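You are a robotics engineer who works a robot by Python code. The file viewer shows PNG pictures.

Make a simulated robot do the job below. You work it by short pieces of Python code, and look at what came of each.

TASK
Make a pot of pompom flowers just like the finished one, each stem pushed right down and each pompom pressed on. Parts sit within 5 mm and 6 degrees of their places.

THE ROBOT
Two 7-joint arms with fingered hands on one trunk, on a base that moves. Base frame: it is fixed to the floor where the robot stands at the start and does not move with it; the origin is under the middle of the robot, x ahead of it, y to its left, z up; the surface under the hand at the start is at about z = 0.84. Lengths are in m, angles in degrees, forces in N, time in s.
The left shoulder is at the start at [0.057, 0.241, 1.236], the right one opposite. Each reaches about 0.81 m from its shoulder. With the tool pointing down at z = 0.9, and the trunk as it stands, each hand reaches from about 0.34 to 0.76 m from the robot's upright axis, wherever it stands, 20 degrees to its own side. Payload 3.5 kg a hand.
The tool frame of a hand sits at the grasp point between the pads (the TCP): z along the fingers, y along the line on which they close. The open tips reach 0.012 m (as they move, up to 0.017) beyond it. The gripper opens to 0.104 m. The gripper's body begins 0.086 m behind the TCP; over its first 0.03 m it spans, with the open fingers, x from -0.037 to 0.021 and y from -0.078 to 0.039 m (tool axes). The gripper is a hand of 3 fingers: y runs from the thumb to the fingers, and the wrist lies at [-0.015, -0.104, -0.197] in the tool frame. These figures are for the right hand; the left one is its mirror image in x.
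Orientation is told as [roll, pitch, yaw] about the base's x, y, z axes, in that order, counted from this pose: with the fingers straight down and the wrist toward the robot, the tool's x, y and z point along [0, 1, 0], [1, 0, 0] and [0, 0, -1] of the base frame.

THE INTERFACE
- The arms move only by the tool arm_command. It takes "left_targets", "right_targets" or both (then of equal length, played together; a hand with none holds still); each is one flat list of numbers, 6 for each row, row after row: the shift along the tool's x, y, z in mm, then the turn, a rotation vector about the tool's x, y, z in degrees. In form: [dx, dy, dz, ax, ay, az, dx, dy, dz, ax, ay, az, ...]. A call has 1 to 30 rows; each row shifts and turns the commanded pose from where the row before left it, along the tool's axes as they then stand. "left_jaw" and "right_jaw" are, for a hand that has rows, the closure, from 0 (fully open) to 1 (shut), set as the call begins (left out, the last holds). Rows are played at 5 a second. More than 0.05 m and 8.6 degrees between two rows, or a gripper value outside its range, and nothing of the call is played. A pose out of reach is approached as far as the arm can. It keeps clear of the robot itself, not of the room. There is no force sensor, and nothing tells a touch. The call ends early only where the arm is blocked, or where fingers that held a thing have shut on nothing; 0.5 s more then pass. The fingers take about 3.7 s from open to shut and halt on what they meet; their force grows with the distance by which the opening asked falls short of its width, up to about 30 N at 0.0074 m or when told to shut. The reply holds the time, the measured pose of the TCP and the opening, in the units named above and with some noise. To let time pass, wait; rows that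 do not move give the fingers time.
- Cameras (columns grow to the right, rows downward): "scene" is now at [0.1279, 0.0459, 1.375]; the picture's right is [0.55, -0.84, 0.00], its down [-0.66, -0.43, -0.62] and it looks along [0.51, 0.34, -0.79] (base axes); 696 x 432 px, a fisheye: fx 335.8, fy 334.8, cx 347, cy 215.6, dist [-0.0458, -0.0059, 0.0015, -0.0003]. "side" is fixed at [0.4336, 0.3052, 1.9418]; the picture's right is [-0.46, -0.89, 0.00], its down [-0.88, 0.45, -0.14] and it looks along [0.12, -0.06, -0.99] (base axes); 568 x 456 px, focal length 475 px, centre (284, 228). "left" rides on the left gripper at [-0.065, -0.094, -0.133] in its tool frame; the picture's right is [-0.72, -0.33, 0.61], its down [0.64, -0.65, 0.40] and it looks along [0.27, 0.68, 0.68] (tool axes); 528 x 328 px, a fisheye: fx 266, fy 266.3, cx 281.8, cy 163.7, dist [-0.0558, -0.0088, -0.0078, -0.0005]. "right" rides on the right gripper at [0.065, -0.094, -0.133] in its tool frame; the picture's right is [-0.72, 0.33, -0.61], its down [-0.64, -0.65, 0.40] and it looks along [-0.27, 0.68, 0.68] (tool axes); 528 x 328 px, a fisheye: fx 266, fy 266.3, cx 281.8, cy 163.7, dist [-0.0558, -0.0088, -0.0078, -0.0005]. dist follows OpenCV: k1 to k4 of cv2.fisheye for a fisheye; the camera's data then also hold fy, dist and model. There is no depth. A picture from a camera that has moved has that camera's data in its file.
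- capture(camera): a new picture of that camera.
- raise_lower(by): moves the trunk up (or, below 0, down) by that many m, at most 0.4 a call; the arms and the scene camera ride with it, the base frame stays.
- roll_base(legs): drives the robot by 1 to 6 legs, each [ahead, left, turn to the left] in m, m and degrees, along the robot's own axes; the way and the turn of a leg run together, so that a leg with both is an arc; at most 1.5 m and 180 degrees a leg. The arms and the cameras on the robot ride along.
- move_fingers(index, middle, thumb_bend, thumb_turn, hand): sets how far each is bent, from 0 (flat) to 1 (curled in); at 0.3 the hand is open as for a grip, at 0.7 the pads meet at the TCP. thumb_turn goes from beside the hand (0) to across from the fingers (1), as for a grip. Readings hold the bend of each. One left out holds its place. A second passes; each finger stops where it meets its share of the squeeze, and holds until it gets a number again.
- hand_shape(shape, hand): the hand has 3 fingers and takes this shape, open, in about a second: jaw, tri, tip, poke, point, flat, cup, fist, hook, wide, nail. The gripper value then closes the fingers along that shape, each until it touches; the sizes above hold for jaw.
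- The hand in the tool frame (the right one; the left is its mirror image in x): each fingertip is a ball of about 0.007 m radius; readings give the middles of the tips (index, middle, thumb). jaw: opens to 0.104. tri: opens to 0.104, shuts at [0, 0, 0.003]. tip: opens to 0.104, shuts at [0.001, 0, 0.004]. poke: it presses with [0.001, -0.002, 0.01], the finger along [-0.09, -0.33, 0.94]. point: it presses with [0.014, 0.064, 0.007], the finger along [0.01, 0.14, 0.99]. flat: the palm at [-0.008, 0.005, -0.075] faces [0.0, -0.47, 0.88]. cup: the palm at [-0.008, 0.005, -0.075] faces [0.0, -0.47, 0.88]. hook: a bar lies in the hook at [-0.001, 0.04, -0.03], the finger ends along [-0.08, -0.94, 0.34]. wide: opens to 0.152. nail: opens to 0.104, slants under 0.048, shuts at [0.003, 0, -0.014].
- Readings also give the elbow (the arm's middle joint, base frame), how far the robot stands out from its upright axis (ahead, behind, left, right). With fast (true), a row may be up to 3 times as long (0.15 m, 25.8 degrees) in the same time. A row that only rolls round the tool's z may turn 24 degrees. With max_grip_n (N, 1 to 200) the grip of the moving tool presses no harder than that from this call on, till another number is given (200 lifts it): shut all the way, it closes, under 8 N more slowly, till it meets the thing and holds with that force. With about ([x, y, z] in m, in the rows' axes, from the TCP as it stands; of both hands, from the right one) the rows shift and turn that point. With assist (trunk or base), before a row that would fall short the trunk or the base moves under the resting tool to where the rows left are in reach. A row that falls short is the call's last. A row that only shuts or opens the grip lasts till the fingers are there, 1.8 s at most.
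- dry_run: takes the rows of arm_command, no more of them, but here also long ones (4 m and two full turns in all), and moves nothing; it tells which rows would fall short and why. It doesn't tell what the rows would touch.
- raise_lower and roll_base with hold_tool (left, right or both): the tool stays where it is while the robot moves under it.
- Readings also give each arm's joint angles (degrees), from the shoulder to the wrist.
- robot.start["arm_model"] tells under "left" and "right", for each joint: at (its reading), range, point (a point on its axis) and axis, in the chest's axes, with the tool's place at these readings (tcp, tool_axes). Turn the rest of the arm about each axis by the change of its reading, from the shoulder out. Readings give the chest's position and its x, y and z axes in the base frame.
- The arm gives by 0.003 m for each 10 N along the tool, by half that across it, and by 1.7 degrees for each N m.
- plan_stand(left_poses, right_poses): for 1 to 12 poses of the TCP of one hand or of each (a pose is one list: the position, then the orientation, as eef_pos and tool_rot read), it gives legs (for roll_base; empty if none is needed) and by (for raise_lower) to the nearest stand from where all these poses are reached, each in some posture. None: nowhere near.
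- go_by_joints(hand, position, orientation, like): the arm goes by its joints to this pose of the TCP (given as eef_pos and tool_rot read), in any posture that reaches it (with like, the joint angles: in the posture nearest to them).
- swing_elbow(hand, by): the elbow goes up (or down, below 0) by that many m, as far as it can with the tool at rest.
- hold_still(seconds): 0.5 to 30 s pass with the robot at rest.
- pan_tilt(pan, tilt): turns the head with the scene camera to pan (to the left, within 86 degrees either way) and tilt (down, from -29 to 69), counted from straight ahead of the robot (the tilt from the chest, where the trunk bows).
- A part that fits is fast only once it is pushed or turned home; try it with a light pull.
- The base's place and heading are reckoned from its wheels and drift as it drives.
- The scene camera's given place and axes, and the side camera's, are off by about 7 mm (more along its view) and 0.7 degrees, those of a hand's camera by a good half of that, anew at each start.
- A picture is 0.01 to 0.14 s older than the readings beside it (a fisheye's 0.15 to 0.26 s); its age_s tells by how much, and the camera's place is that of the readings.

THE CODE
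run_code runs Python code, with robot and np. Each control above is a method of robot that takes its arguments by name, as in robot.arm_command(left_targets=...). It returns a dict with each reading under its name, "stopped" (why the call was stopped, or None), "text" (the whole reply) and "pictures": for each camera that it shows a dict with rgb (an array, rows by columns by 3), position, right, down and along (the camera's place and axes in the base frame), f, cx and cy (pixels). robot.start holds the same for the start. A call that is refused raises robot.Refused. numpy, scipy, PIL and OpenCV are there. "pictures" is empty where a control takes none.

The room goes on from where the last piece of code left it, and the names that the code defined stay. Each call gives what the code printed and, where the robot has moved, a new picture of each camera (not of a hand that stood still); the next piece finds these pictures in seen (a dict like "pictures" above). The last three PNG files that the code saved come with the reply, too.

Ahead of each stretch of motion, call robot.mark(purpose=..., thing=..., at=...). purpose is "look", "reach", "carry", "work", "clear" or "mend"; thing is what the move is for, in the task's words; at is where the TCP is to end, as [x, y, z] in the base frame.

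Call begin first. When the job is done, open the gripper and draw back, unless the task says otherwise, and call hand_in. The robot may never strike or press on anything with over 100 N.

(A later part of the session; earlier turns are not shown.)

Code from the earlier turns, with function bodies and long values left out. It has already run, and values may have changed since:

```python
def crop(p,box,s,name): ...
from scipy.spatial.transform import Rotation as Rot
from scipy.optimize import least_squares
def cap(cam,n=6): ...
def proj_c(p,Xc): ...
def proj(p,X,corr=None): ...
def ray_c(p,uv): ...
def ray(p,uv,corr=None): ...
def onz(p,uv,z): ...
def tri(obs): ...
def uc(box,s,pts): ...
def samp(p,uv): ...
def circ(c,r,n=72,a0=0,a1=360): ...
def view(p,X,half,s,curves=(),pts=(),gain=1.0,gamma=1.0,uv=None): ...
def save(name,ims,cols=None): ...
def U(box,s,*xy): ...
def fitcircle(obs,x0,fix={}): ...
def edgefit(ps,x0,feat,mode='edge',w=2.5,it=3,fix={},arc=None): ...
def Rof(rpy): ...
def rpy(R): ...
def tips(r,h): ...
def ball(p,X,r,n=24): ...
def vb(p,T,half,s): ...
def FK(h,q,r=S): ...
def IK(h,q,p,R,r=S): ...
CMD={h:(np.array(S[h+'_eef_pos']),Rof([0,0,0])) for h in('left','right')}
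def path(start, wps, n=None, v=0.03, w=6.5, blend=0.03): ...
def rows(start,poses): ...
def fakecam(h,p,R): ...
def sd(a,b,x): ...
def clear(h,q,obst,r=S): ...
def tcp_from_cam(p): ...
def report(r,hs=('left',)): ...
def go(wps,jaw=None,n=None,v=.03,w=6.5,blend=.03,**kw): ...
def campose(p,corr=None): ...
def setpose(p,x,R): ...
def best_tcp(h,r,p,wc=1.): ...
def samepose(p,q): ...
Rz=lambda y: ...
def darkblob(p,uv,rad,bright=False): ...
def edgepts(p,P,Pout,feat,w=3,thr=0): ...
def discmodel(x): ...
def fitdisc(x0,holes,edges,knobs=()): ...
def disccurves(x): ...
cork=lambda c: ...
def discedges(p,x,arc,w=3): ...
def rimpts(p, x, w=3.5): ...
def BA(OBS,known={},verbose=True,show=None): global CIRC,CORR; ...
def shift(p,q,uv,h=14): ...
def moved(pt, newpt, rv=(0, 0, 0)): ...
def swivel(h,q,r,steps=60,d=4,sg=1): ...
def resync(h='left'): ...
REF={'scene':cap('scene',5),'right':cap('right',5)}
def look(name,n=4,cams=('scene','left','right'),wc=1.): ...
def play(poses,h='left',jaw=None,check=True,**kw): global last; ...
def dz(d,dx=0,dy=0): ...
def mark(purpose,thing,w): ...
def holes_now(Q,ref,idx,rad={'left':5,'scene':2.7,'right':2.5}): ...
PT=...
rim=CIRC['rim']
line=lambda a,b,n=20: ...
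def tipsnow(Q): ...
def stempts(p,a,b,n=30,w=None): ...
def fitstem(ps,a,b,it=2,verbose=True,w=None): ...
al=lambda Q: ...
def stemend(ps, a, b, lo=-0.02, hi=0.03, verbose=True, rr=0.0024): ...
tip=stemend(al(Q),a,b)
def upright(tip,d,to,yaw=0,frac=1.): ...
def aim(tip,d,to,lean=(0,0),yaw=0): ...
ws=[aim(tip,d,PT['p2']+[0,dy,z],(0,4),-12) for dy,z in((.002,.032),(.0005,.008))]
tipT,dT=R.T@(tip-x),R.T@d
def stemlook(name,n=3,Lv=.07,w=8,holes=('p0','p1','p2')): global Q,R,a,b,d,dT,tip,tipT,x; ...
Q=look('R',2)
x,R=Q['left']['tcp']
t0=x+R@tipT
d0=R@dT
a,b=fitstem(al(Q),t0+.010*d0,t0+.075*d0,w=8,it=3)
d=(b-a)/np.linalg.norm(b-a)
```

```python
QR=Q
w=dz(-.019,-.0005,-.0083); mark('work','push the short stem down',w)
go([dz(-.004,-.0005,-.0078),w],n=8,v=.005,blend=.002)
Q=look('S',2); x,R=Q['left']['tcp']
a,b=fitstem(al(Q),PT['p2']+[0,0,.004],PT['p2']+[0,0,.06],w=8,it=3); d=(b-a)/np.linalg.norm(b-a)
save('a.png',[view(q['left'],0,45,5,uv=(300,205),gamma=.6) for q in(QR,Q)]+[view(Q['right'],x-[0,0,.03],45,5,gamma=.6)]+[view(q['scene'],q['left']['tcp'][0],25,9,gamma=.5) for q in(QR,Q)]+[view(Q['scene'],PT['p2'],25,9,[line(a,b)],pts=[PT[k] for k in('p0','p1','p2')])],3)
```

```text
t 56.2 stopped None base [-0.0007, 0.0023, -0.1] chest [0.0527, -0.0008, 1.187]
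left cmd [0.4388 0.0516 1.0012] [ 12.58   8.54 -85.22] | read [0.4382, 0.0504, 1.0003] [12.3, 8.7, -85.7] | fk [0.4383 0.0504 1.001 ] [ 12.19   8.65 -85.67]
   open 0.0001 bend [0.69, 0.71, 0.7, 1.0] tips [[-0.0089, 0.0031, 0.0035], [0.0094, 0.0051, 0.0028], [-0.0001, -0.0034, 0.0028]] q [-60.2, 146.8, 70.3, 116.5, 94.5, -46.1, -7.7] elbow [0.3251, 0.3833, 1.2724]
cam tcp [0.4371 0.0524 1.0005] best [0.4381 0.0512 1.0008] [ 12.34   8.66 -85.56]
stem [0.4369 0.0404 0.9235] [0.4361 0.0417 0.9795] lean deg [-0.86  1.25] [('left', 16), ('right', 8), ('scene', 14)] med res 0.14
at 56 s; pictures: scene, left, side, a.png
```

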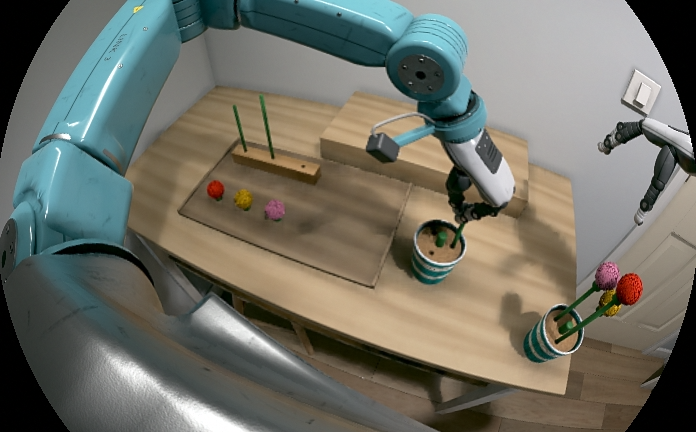

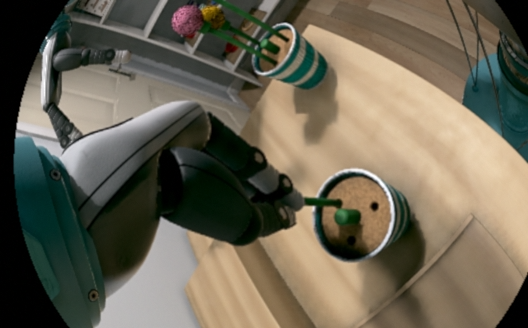

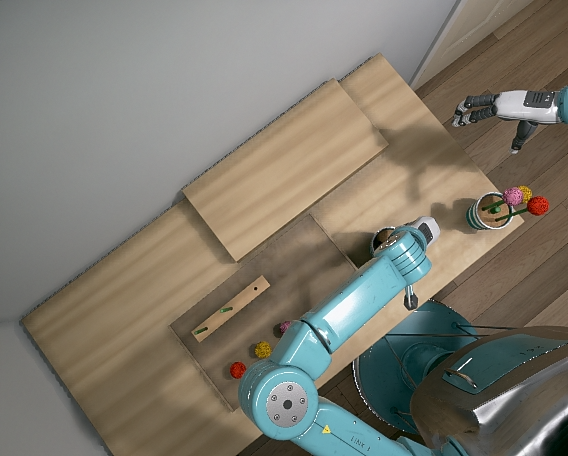

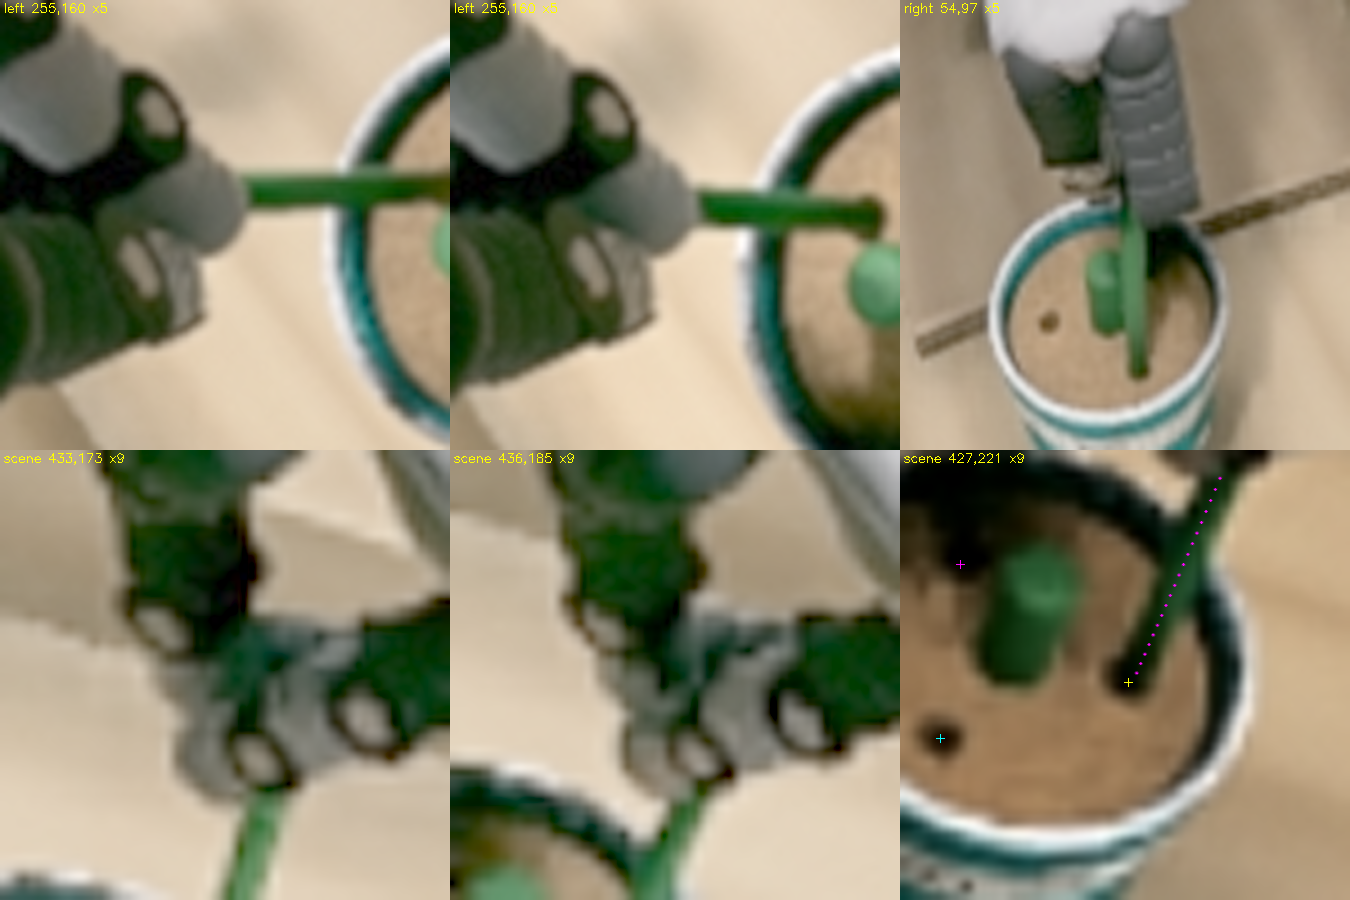

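```python
QS=Q
w=dz(-.007,.001,0); mark('work','push the short stem down',w)
go([w],n=4)
Q=look('T',2,wc=0); x,R=Q['left']['tcp']
a,b=fitstem(al(Q),PT['p2']+[0,0,.004],PT['p2']+[0,0,.055],w=8,it=3); d=(b-a)/np.linalg.norm(b-a)
ax=lambda h,zs:np.array([np.r_[PT[h][:2],z] for z in zs])
save('a.png',[view(q['left'],0,45,5,uv=(290,205),gamma=.5) for q in(QS,Q)]+[view(Q['right'],x-[0,0,.03],45,5,gamma=.6)]+[view(q['scene'],x,25,9,[ax('p2',[1.,1.01,1.02])],gamma=.5) for q in(QS,Q)]+[view(Q['scene'],PT['p2'],25,9,[line(a,b)],pts=[PT[k] for k in('p0','p1','p2')])],3)
```

```text
t 57.3 stopped None base [-0.0007, 0.0023, -0.1] chest [0.0506, 0.0005, 1.1886]
left cmd [0.4398 0.0516 0.9942] [ 12.58   8.54 -85.22] | read [0.4379, 0.0516, 0.9951] [12.0, 8.8, -85.7] | fk [0.4382 0.0515 0.9933] [ 12.17   8.75 -85.68]
   open 0.0001 bend [0.69, 0.71, 0.7, 1.0] tips [[-0.0089, 0.0031, 0.0035], [0.0094, 0.0051, 0.0028], [-0.0001, -0.0034, 0.0028]] q [-62.5, 146.8, 71.0, 116.1, 92.5, -46.5, -7.4] elbow [0.324, 0.3832, 1.2659]
cam tcp [0.4393 0.0527 0.9936] best [0.4385 0.0519 0.994 ] [ 12.15   8.75 -85.66]
stem [0.4376 0.0401 0.9235] [0.4396 0.0391 0.9745] lean deg [ 2.28 -1.11] [('left', 13), ('right', 9), ('scene', 8)] med res 0.08
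at 57 s; pictures: scene, left, side, a.png
```

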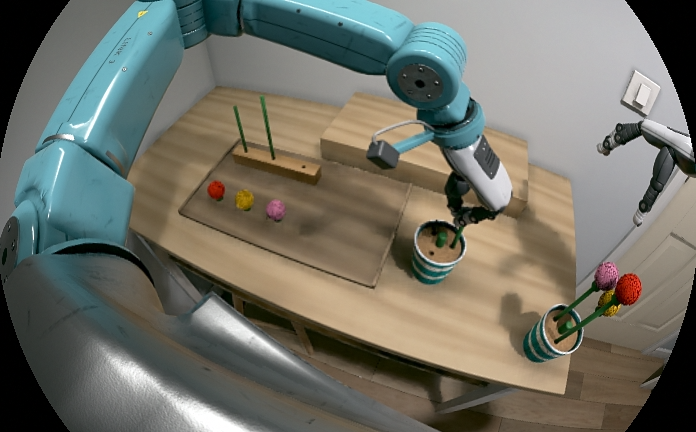

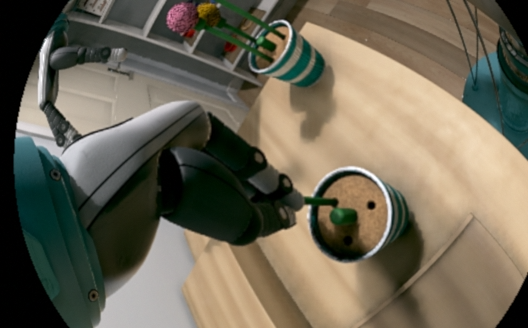

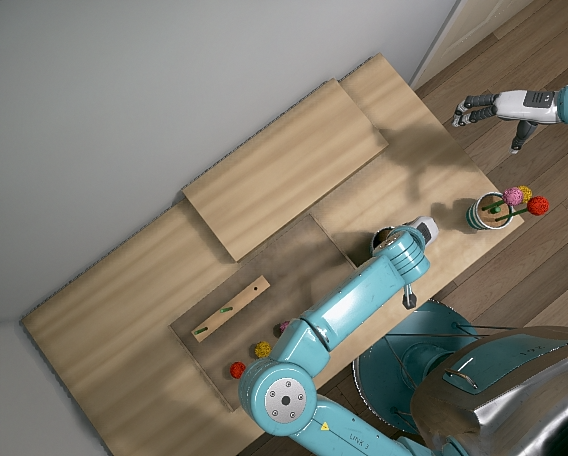

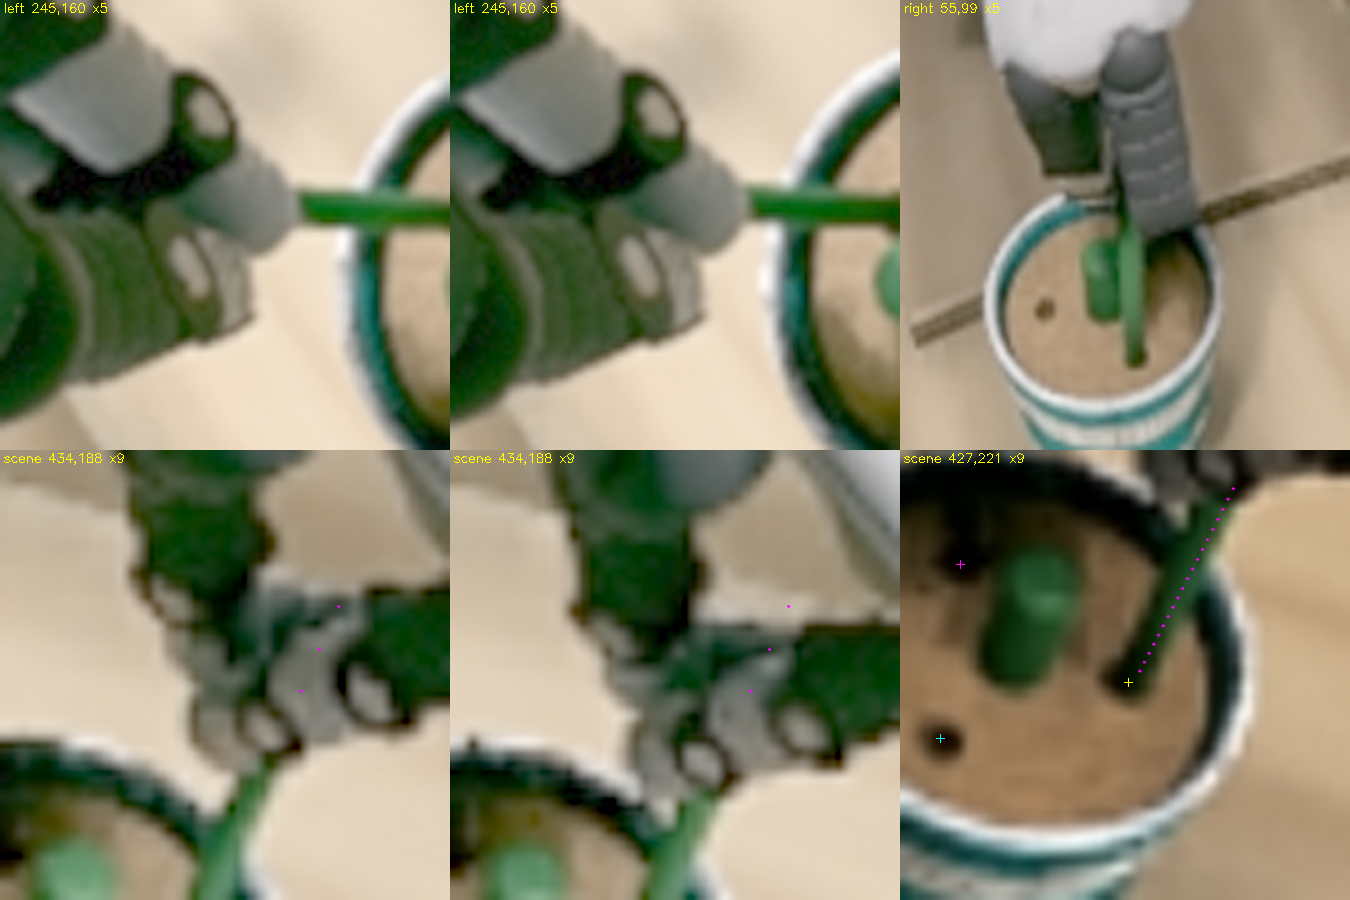

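```python
QT=Q
mark('clear','short stem',CMD['left'])
last=robot.move_fingers(hand='left',index=.66,middle=.755,thumb_bend=.6); report(last)
Q=look('U',1,wc=0); x,R=Q['left']['tcp']
a,b=fitstem(al(Q),PT['p2']+[0,0,.004],PT['p2']+[0,0,.055],w=8,it=3); d=(b-a)/np.linalg.norm(b-a)
def potviews(q0,Q):
    save('a.png',[view(q['left'],0,56,4,uv=(295,210),gamma=.5) for q in(q0,Q)]+[view(Q['right'],x-[0,0,.03],45,5,gamma=.6,pts=[PT[k] for k in('p0','p1','p2')])]+[view(q['scene'],x,25,9,[ax('p2',[1.,1.01,1.02])],gamma=.5) for q in(q0,Q)]+[view(Q['scene'],PT['p2'],25,9,[line(a,b)],pts=[PT[k] for k in('p0','p1','p2')])],3)
potviews(QT,Q)
```

```text
t 58.5 stopped None base [-0.0007, 0.0023, -0.1] chest [0.0501, 0.0006, 1.1887]
left cmd [0.4398 0.0516 0.9942] [ 12.58   8.54 -85.22] | read [0.4383, 0.0509, 0.9949] [12.0, 8.8, -85.7] | fk [0.4378 0.0516 0.9936] [ 12.19   8.75 -85.67]
   open 0.0104 bend [0.66, 0.73, 0.65, 1.0] tips [[-0.0091, 0.0091, 0.0051], [0.0105, 0.0002, 0.0001], [-0.0004, -0.0146, 0.0039]] q [-62.5, 146.8, 71.0, 116.1, 92.5, -46.5, -7.4] elbow [0.324, 0.3832, 1.2659]
cam tcp [0.4389 0.0524 0.9935] best [0.4383 0.0516 0.994 ] [ 12.14   8.73 -85.68]
stem [0.4485 0.0383 0.9235] [0.4418 0.039  0.9745] lean deg [-7.59  0.7 ] [('left', 18), ('right', 6), ('scene', 3)] med res 0.03
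at 60 s; pictures: scene, left, side, a.png
```

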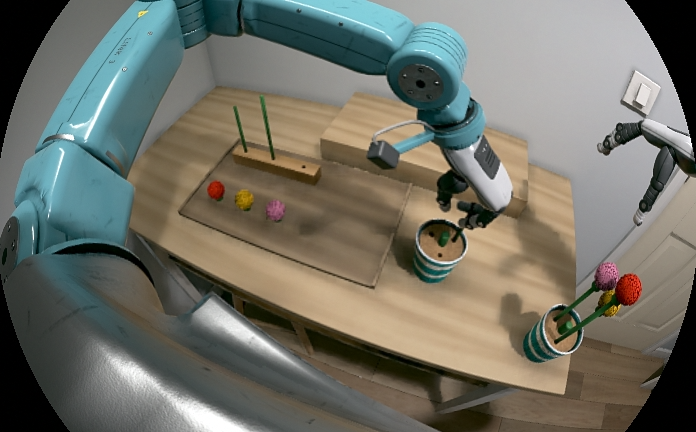

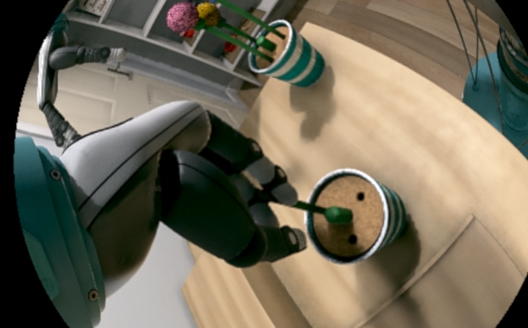

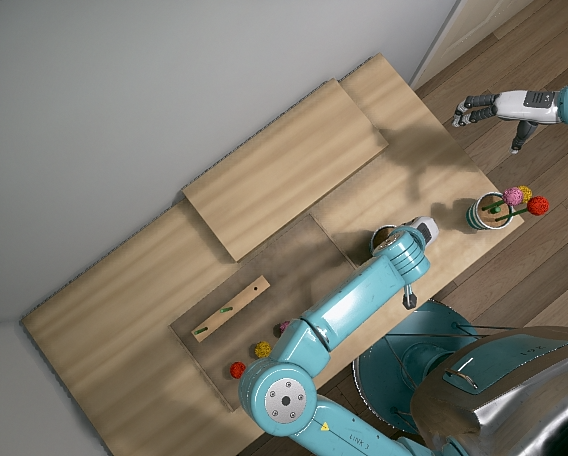

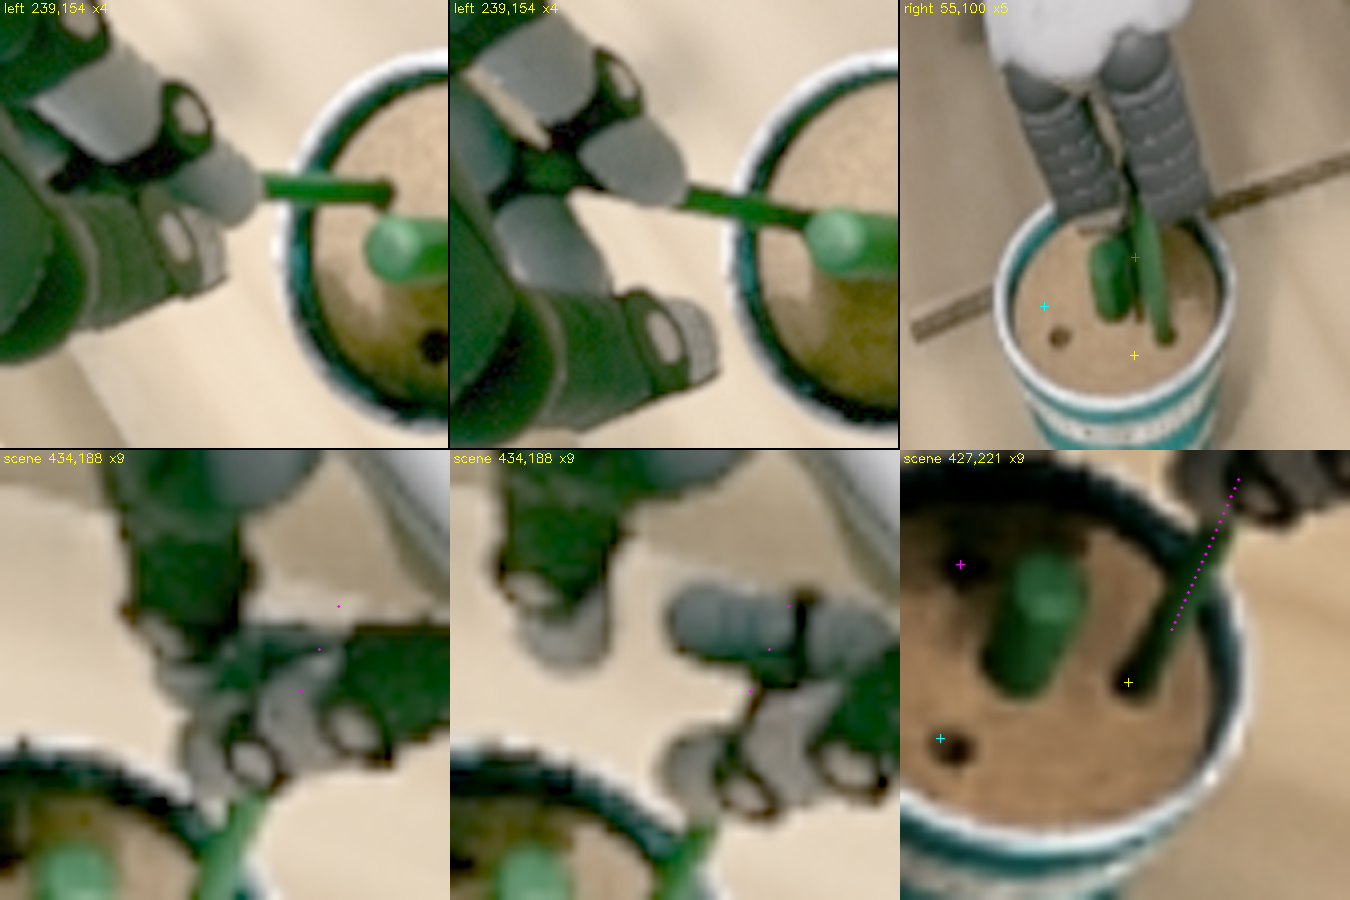

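```python
Q=look('V',2,wc=0,cams=('scene','left','right','side')); x,R=Q['left']['tcp']
cv=[circ(rim[:3],rim[3]),circ([rim[0],rim[1],.8415],.0295)]
save('a.png',[view(q[c],rim[:3]+[0,0,.01],h,s,cv,gamma=.65,pts=[PT[k] for k in('p0','p1','p2')]) for q in(QT,Q) for c,h,s in(('left',83,3),('right',50,5),('scene',50,5))],3)
save('b.png',[view(Q[c],x,h,s,gamma=.5) for c,h,s in(('left',50,5),('right',25,10),('scene',25,10))],3)
```

```text
cam tcp [0.4391 0.0524 0.9933] best [0.4384 0.0516 0.994 ] [ 12.15   8.72 -85.67]
at 60 s; pictures: a.png, b.png
```

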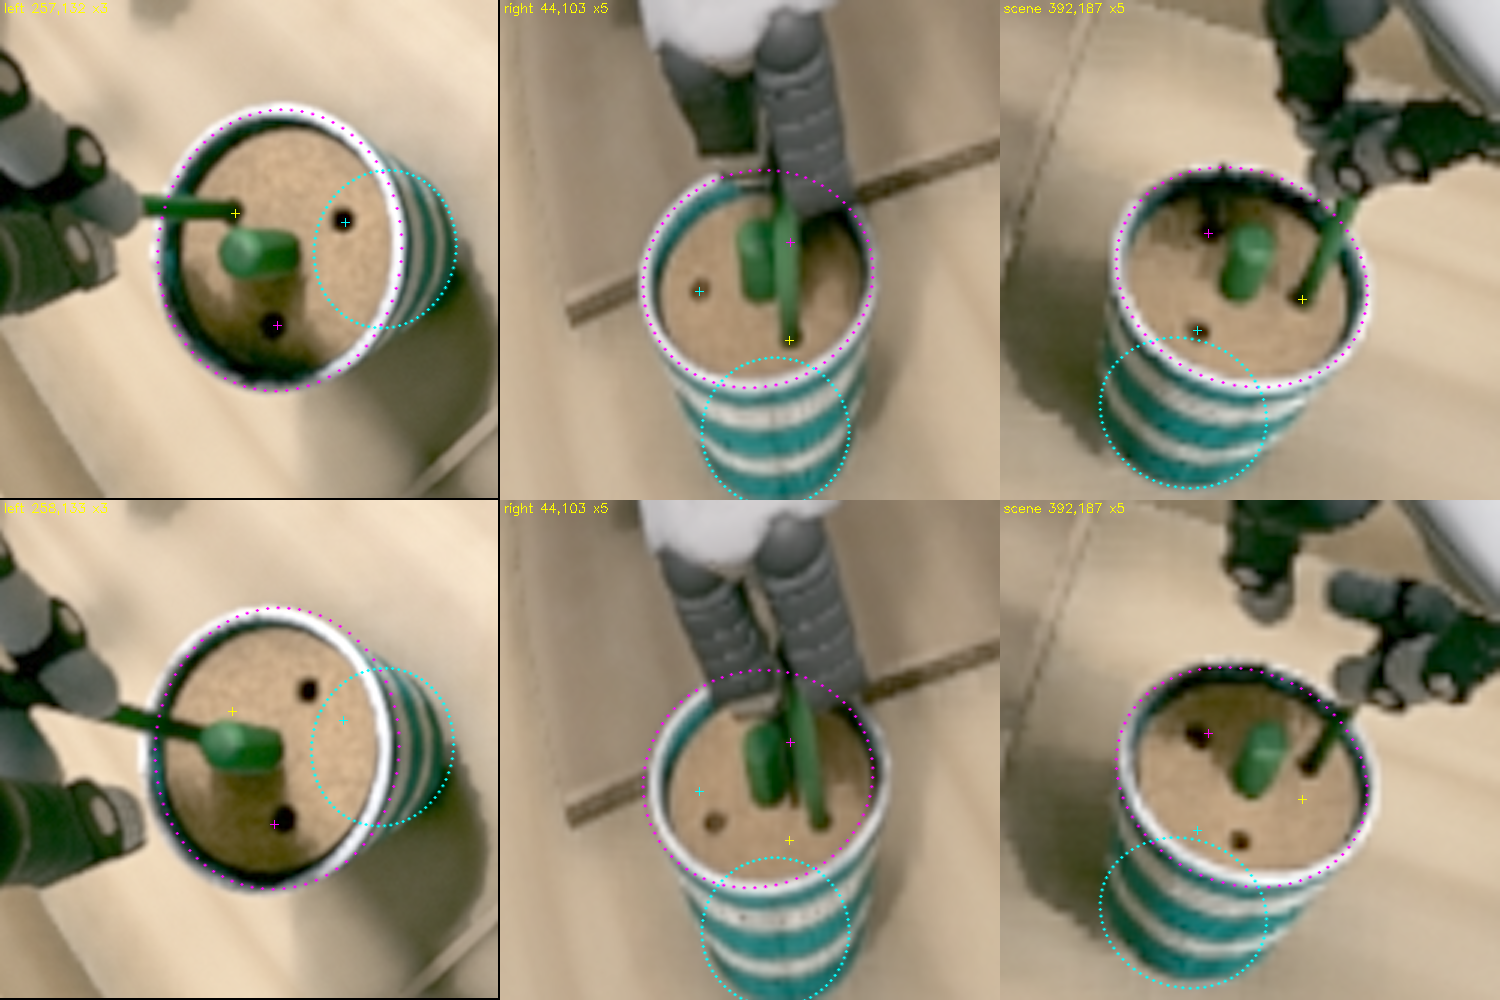

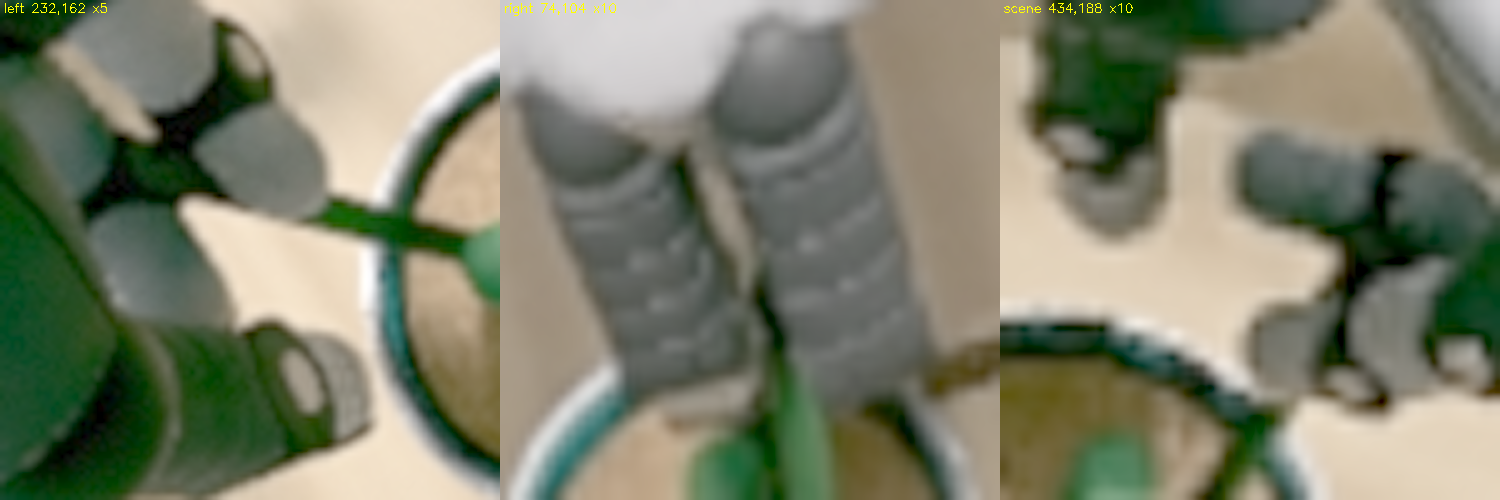

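```python
hl=[(Q['left'],1,darkblob(Q['left'],U((258,133),3,308,190)[0],4.2)),(Q['left'],0,darkblob(Q['left'],U((258,133),3,284,319)[0],4.2)),(Q['right'],1,darkblob(Q['right'],U((44,103),5,214,322)[0],2.6)),(Q['right'],2,U((44,103),5,321,321)[0]),(Q['scene'],1,darkblob(Q['scene'],U((392,187),5,240,341)[0],2.7)),(Q['scene'],0,U((392,187),5,197,236)[0]),(Q['scene'],2,U((392,187),5,310,267)[0])]
xd,e=fitdisc(np.r_[.433,.058,.922,0,0,np.radians(77)],hl,[],[(Q['left'],U((258,133),3,225,247)[0]),(Q['scene'],U((392,187),5,268,241)[0])]); print(xd[:3],np.degrees(xd[3:]),e)
Hh=discmodel(xd)[1]; print(Hh)
a,b=fitstem(al(Q),Hh[2]+[0,0,.003],[.442,.039,.9745],w=6,it=3); d=(b-a)/np.linalg.norm(b-a)
def fitcup(Q,c0):
    c0=np.array(c0,float)
    for _ in range(2):
        obs=[(p,rimpts(p,np.r_[c0[:3],rim[3]])) for p in al(Q)]
        def f(y):
            n=Rot.from_rotvec([y[3],y[4],0]).apply([0,0,1]); o_=[]
            for p,uv in obs:
                if len(uv)==0: continue
                o,dd=ray(p,uv); P=o+dd*(((y[:3]-o)@n)/(dd@n))[:,None]; o_.append((np.linalg.norm(P-y[:3],axis=1)-rim[3])/.0005)
            return np.concatenate(o_)
        s=least_squares(f,np.r_[c0[:3],0,0],loss='cauchy',x_scale=[1e-3]*3+[.02]*2); c0=s.x
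    print('cup rim',s.x[:3],'tilt',np.degrees(s.x[3:]).round(2),[len(o[1]) for o in obs],np.median(np.abs(s.fun)).round(2)); return s.x
fitcup(QT,rim); cu=fitcup(Q,[.433,.058,.93])
cv=disccurves(xd); cv=[cv[0],cv[1],cv[3],line(a,a+d*.09,10)]
save('a.png',[view(Q[c],rim[:3]+[0,0,.035],h,s,cv,gamma=.65) for c,h,s in(('left',75,4),('right',43,7),('scene',43,7))],2)
print(robot.dry_run(left_targets=[0]*6)['text'])
```

```text
[0.4336 0.0578 0.9215] [ 0.6152 -4.5144 75.6631] 1.2019382139816073
[[0.4388 0.0781 0.9221]
 [0.4135 0.0521 0.9198]
 [0.4486 0.0431 0.9225]]
stem [0.4479 0.0422 0.9255] [0.4384 0.0435 0.9745] lean deg [-11.15   1.56] [('left', 23), ('right', 6), ('scene', 7)] med res 0.05
cup rim [0.43   0.06   0.9296] tilt [-0.18 -1.16] [35, 38, 36] 0.42
cup rim [0.4333 0.0587 0.9292] tilt [-0.43 -0.53] [32, 35, 30] 0.23
every row is in reach
left fingertips at the last pose, as now bent (base frame): [[0.433, 0.042, 0.986], [0.447, 0.053, 0.999], [0.438, 0.072, 0.994]]
at 60 s; pictures: scene, side, a.png
```

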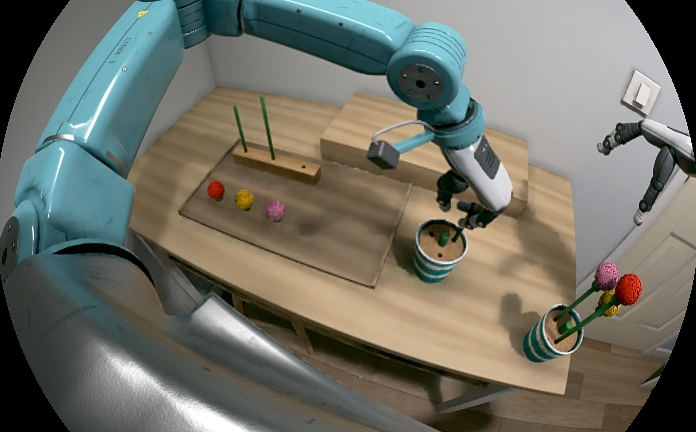

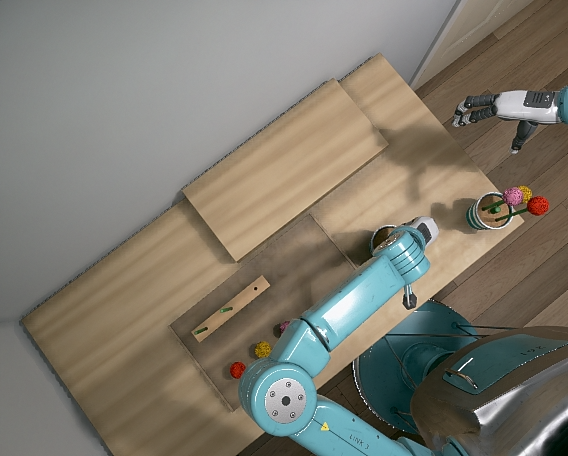

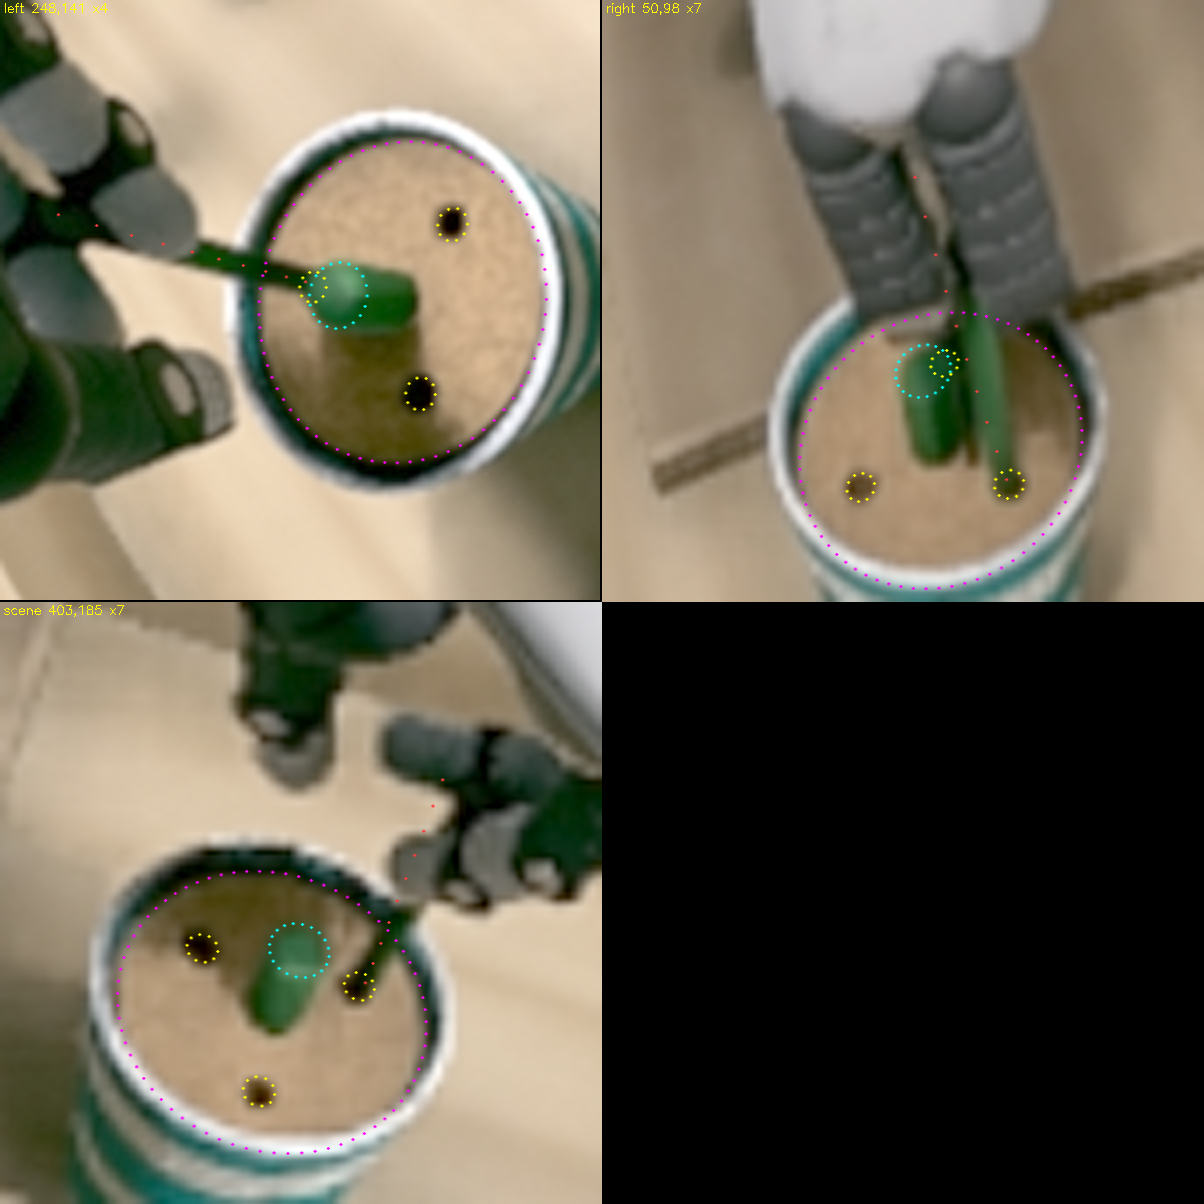

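```python
QV=Q
gp=np.array([.440,.041,.996])
for rl in(-3,-5,-7,-9):
    ws=[moved(gp,gp+[.001,.0005,-.0005],(rl*.3,4,0)),moved(gp,gp+[.006,.001,-.002],(rl,9,0))]
    t=robot.dry_run(left_targets=rows(CMD['left'],path(CMD['left'],ws,n=7)))['text']; print(rl,t[:140])
    if 'every row' in t: break
mark('mend','free the short stem from the fingers',ws[-1])
go(ws,n=7)
Q=look('W',2); x,R=Q['left']['tcp']
cu=fitcup(Q,[.433,.058,.93])
a,b=fitstem(al(Q),Hh[2]+[0,0,.003],[.446,.042,.9745],w=8,it=3); d=(b-a)/np.linalg.norm(b-a)
cv=disccurves(xd); cv=[cv[0],cv[1],cv[3],line(a,a+d*.09,10)]
save('a.png',[view(Q[c],rim[:3]+[0,0,.045],h,s,cv,gamma=.65) for c,h,s in(('left',75,4),('right',43,7),('scene',43,7))],2)
```

```text
-3 every row is in reach
left fingertips at the last pose, as now bent (base frame): [[0.438, 0.042, 0.985], [0.454, 0.054, 0.995], [0.444, 0.0
t 61.4 stopped None base [-0.0007, 0.0023, -0.1] chest [0.0518, 0.0002, 1.1879]
left cmd [0.4455 0.0525 0.9917] [  3.31   6.2  -86.41] | read [0.4453, 0.0539, 0.9914] [3.1, 6.2, -86.9] | fk [0.4447 0.0529 0.9904] [  2.99   6.26 -86.87]
   open 0.0196 bend [0.65, 0.74, 0.59, 1.0] tips [[-0.0058, 0.012, 0.0044], [0.0109, -0.0009, -0.003], [0.0014, -0.0206, 0.003]] q [-65.6, 146.4, 72.4, 107.9, 108.1, -47.9, -20.5] elbow [0.3293, 0.3823, 1.2504]
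cam tcp [0.4422 0.054  0.9915] best [0.4444 0.0533 0.9913] [  3.14   6.24 -86.78]
cup rim [0.4346 0.0591 0.9287] tilt [-0.12 -0.97] [37, 35, 38] 0.28
stem [0.4505 0.043  0.9255] [0.4489 0.0388 0.9745] lean deg [-1.77 -4.94] [('left', 18), ('right', 5), ('scene', 6)] med res 0.05
at 61 s; pictures: scene, left, side, a.png
```

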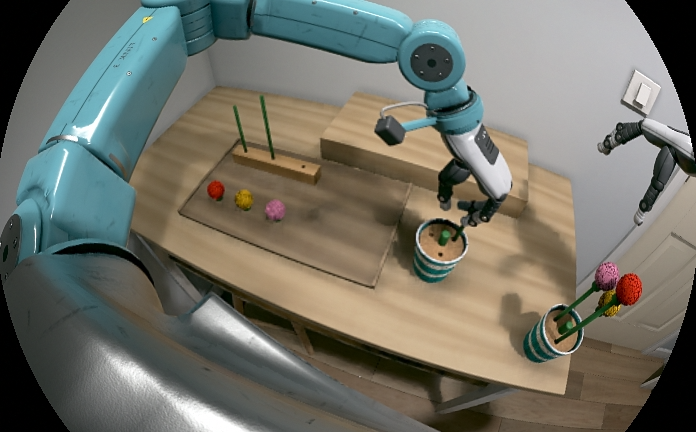

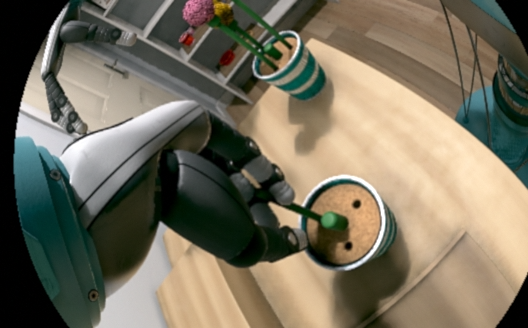

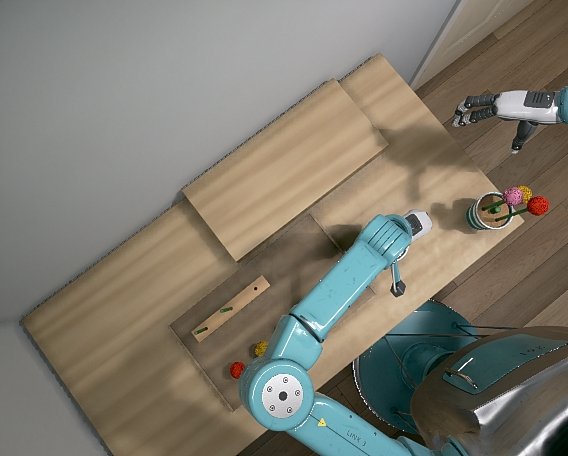

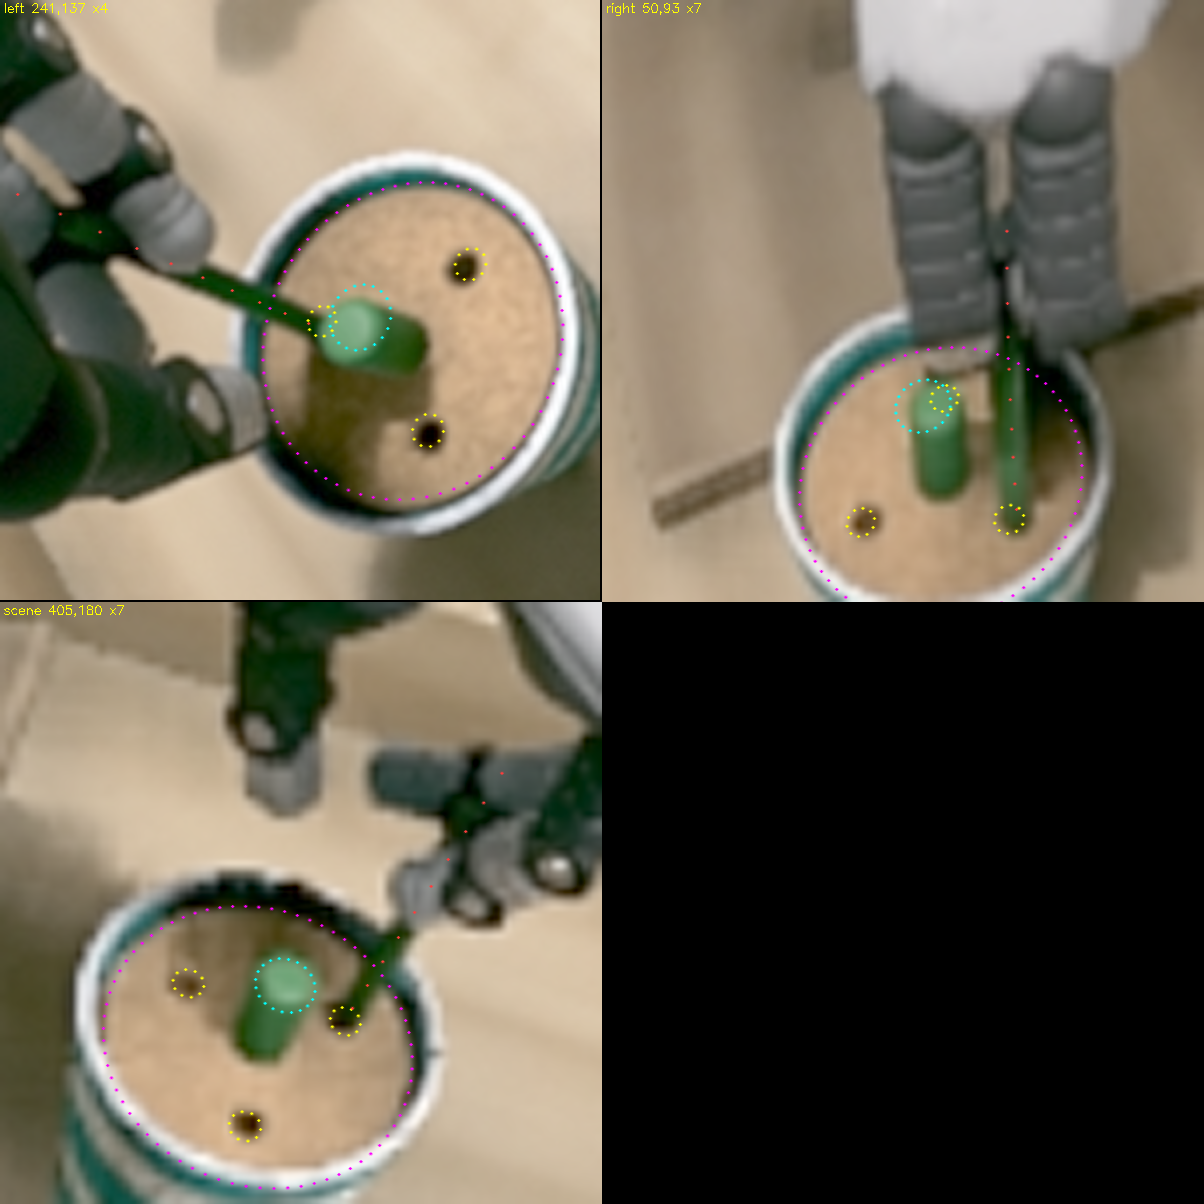

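```python
QW=Q
last=robot.move_fingers(hand='left',index=.56); report(last)
last=robot.hold_still(seconds=.5)
Q=look('X',2); x,R=Q['left']['tcp']
cu=fitcup(Q,[.433,.058,.93])
a,b=fitstem(al(Q),Hh[2]+[0,0,.003],[.448,.042,.98],w=8,it=3); d=(b-a)/np.linalg.norm(b-a)
cv=disccurves(xd); cv=[cv[0],cv[1],cv[3],line(a,a+d*.09,10)]
save('a.png',[view(Q[c],rim[:3]+[0,0,.045],h,s,cv,gamma=.65) for c,h,s in(('left',75,4),('right',43,7),('scene',43,7))],2)
```

```text
t 62.4 stopped None base [-0.0007, 0.0023, -0.1] chest [0.0518, 0.0002, 1.1879]
left cmd [0.4455 0.0525 0.9917] [  3.31   6.2  -86.41] | read [0.4452, 0.0541, 0.9914] [3.0, 6.2, -86.9] | fk [0.4447 0.0529 0.9904] [  2.99   6.27 -86.87]
   open 0.0205 bend [0.65, 0.74, 0.59, 1.0] tips [[-0.0055, 0.0138, 0.0039], [0.0109, -0.0009, -0.003], [0.0014, -0.0206, 0.003]] q [-65.6, 146.4, 72.4, 107.9, 108.1, -47.9, -20.5] elbow [0.3293, 0.3823, 1.2504]
cam tcp [0.4425 0.054  0.9915] best [0.4445 0.0534 0.9912] [  3.11   6.27 -86.75]
cup rim [0.4348 0.0588 0.9289] tilt [ 0.29 -1.16] [39, 36, 36] 0.42
stem [0.4514 0.0433 0.9255] [0.4486 0.0366 0.98  ] lean deg [-2.91 -7.05] [('left', 20), ('right', 1), ('scene', 5)] med res 0.02
at 64 s; pictures: scene, left, side, a.png
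```

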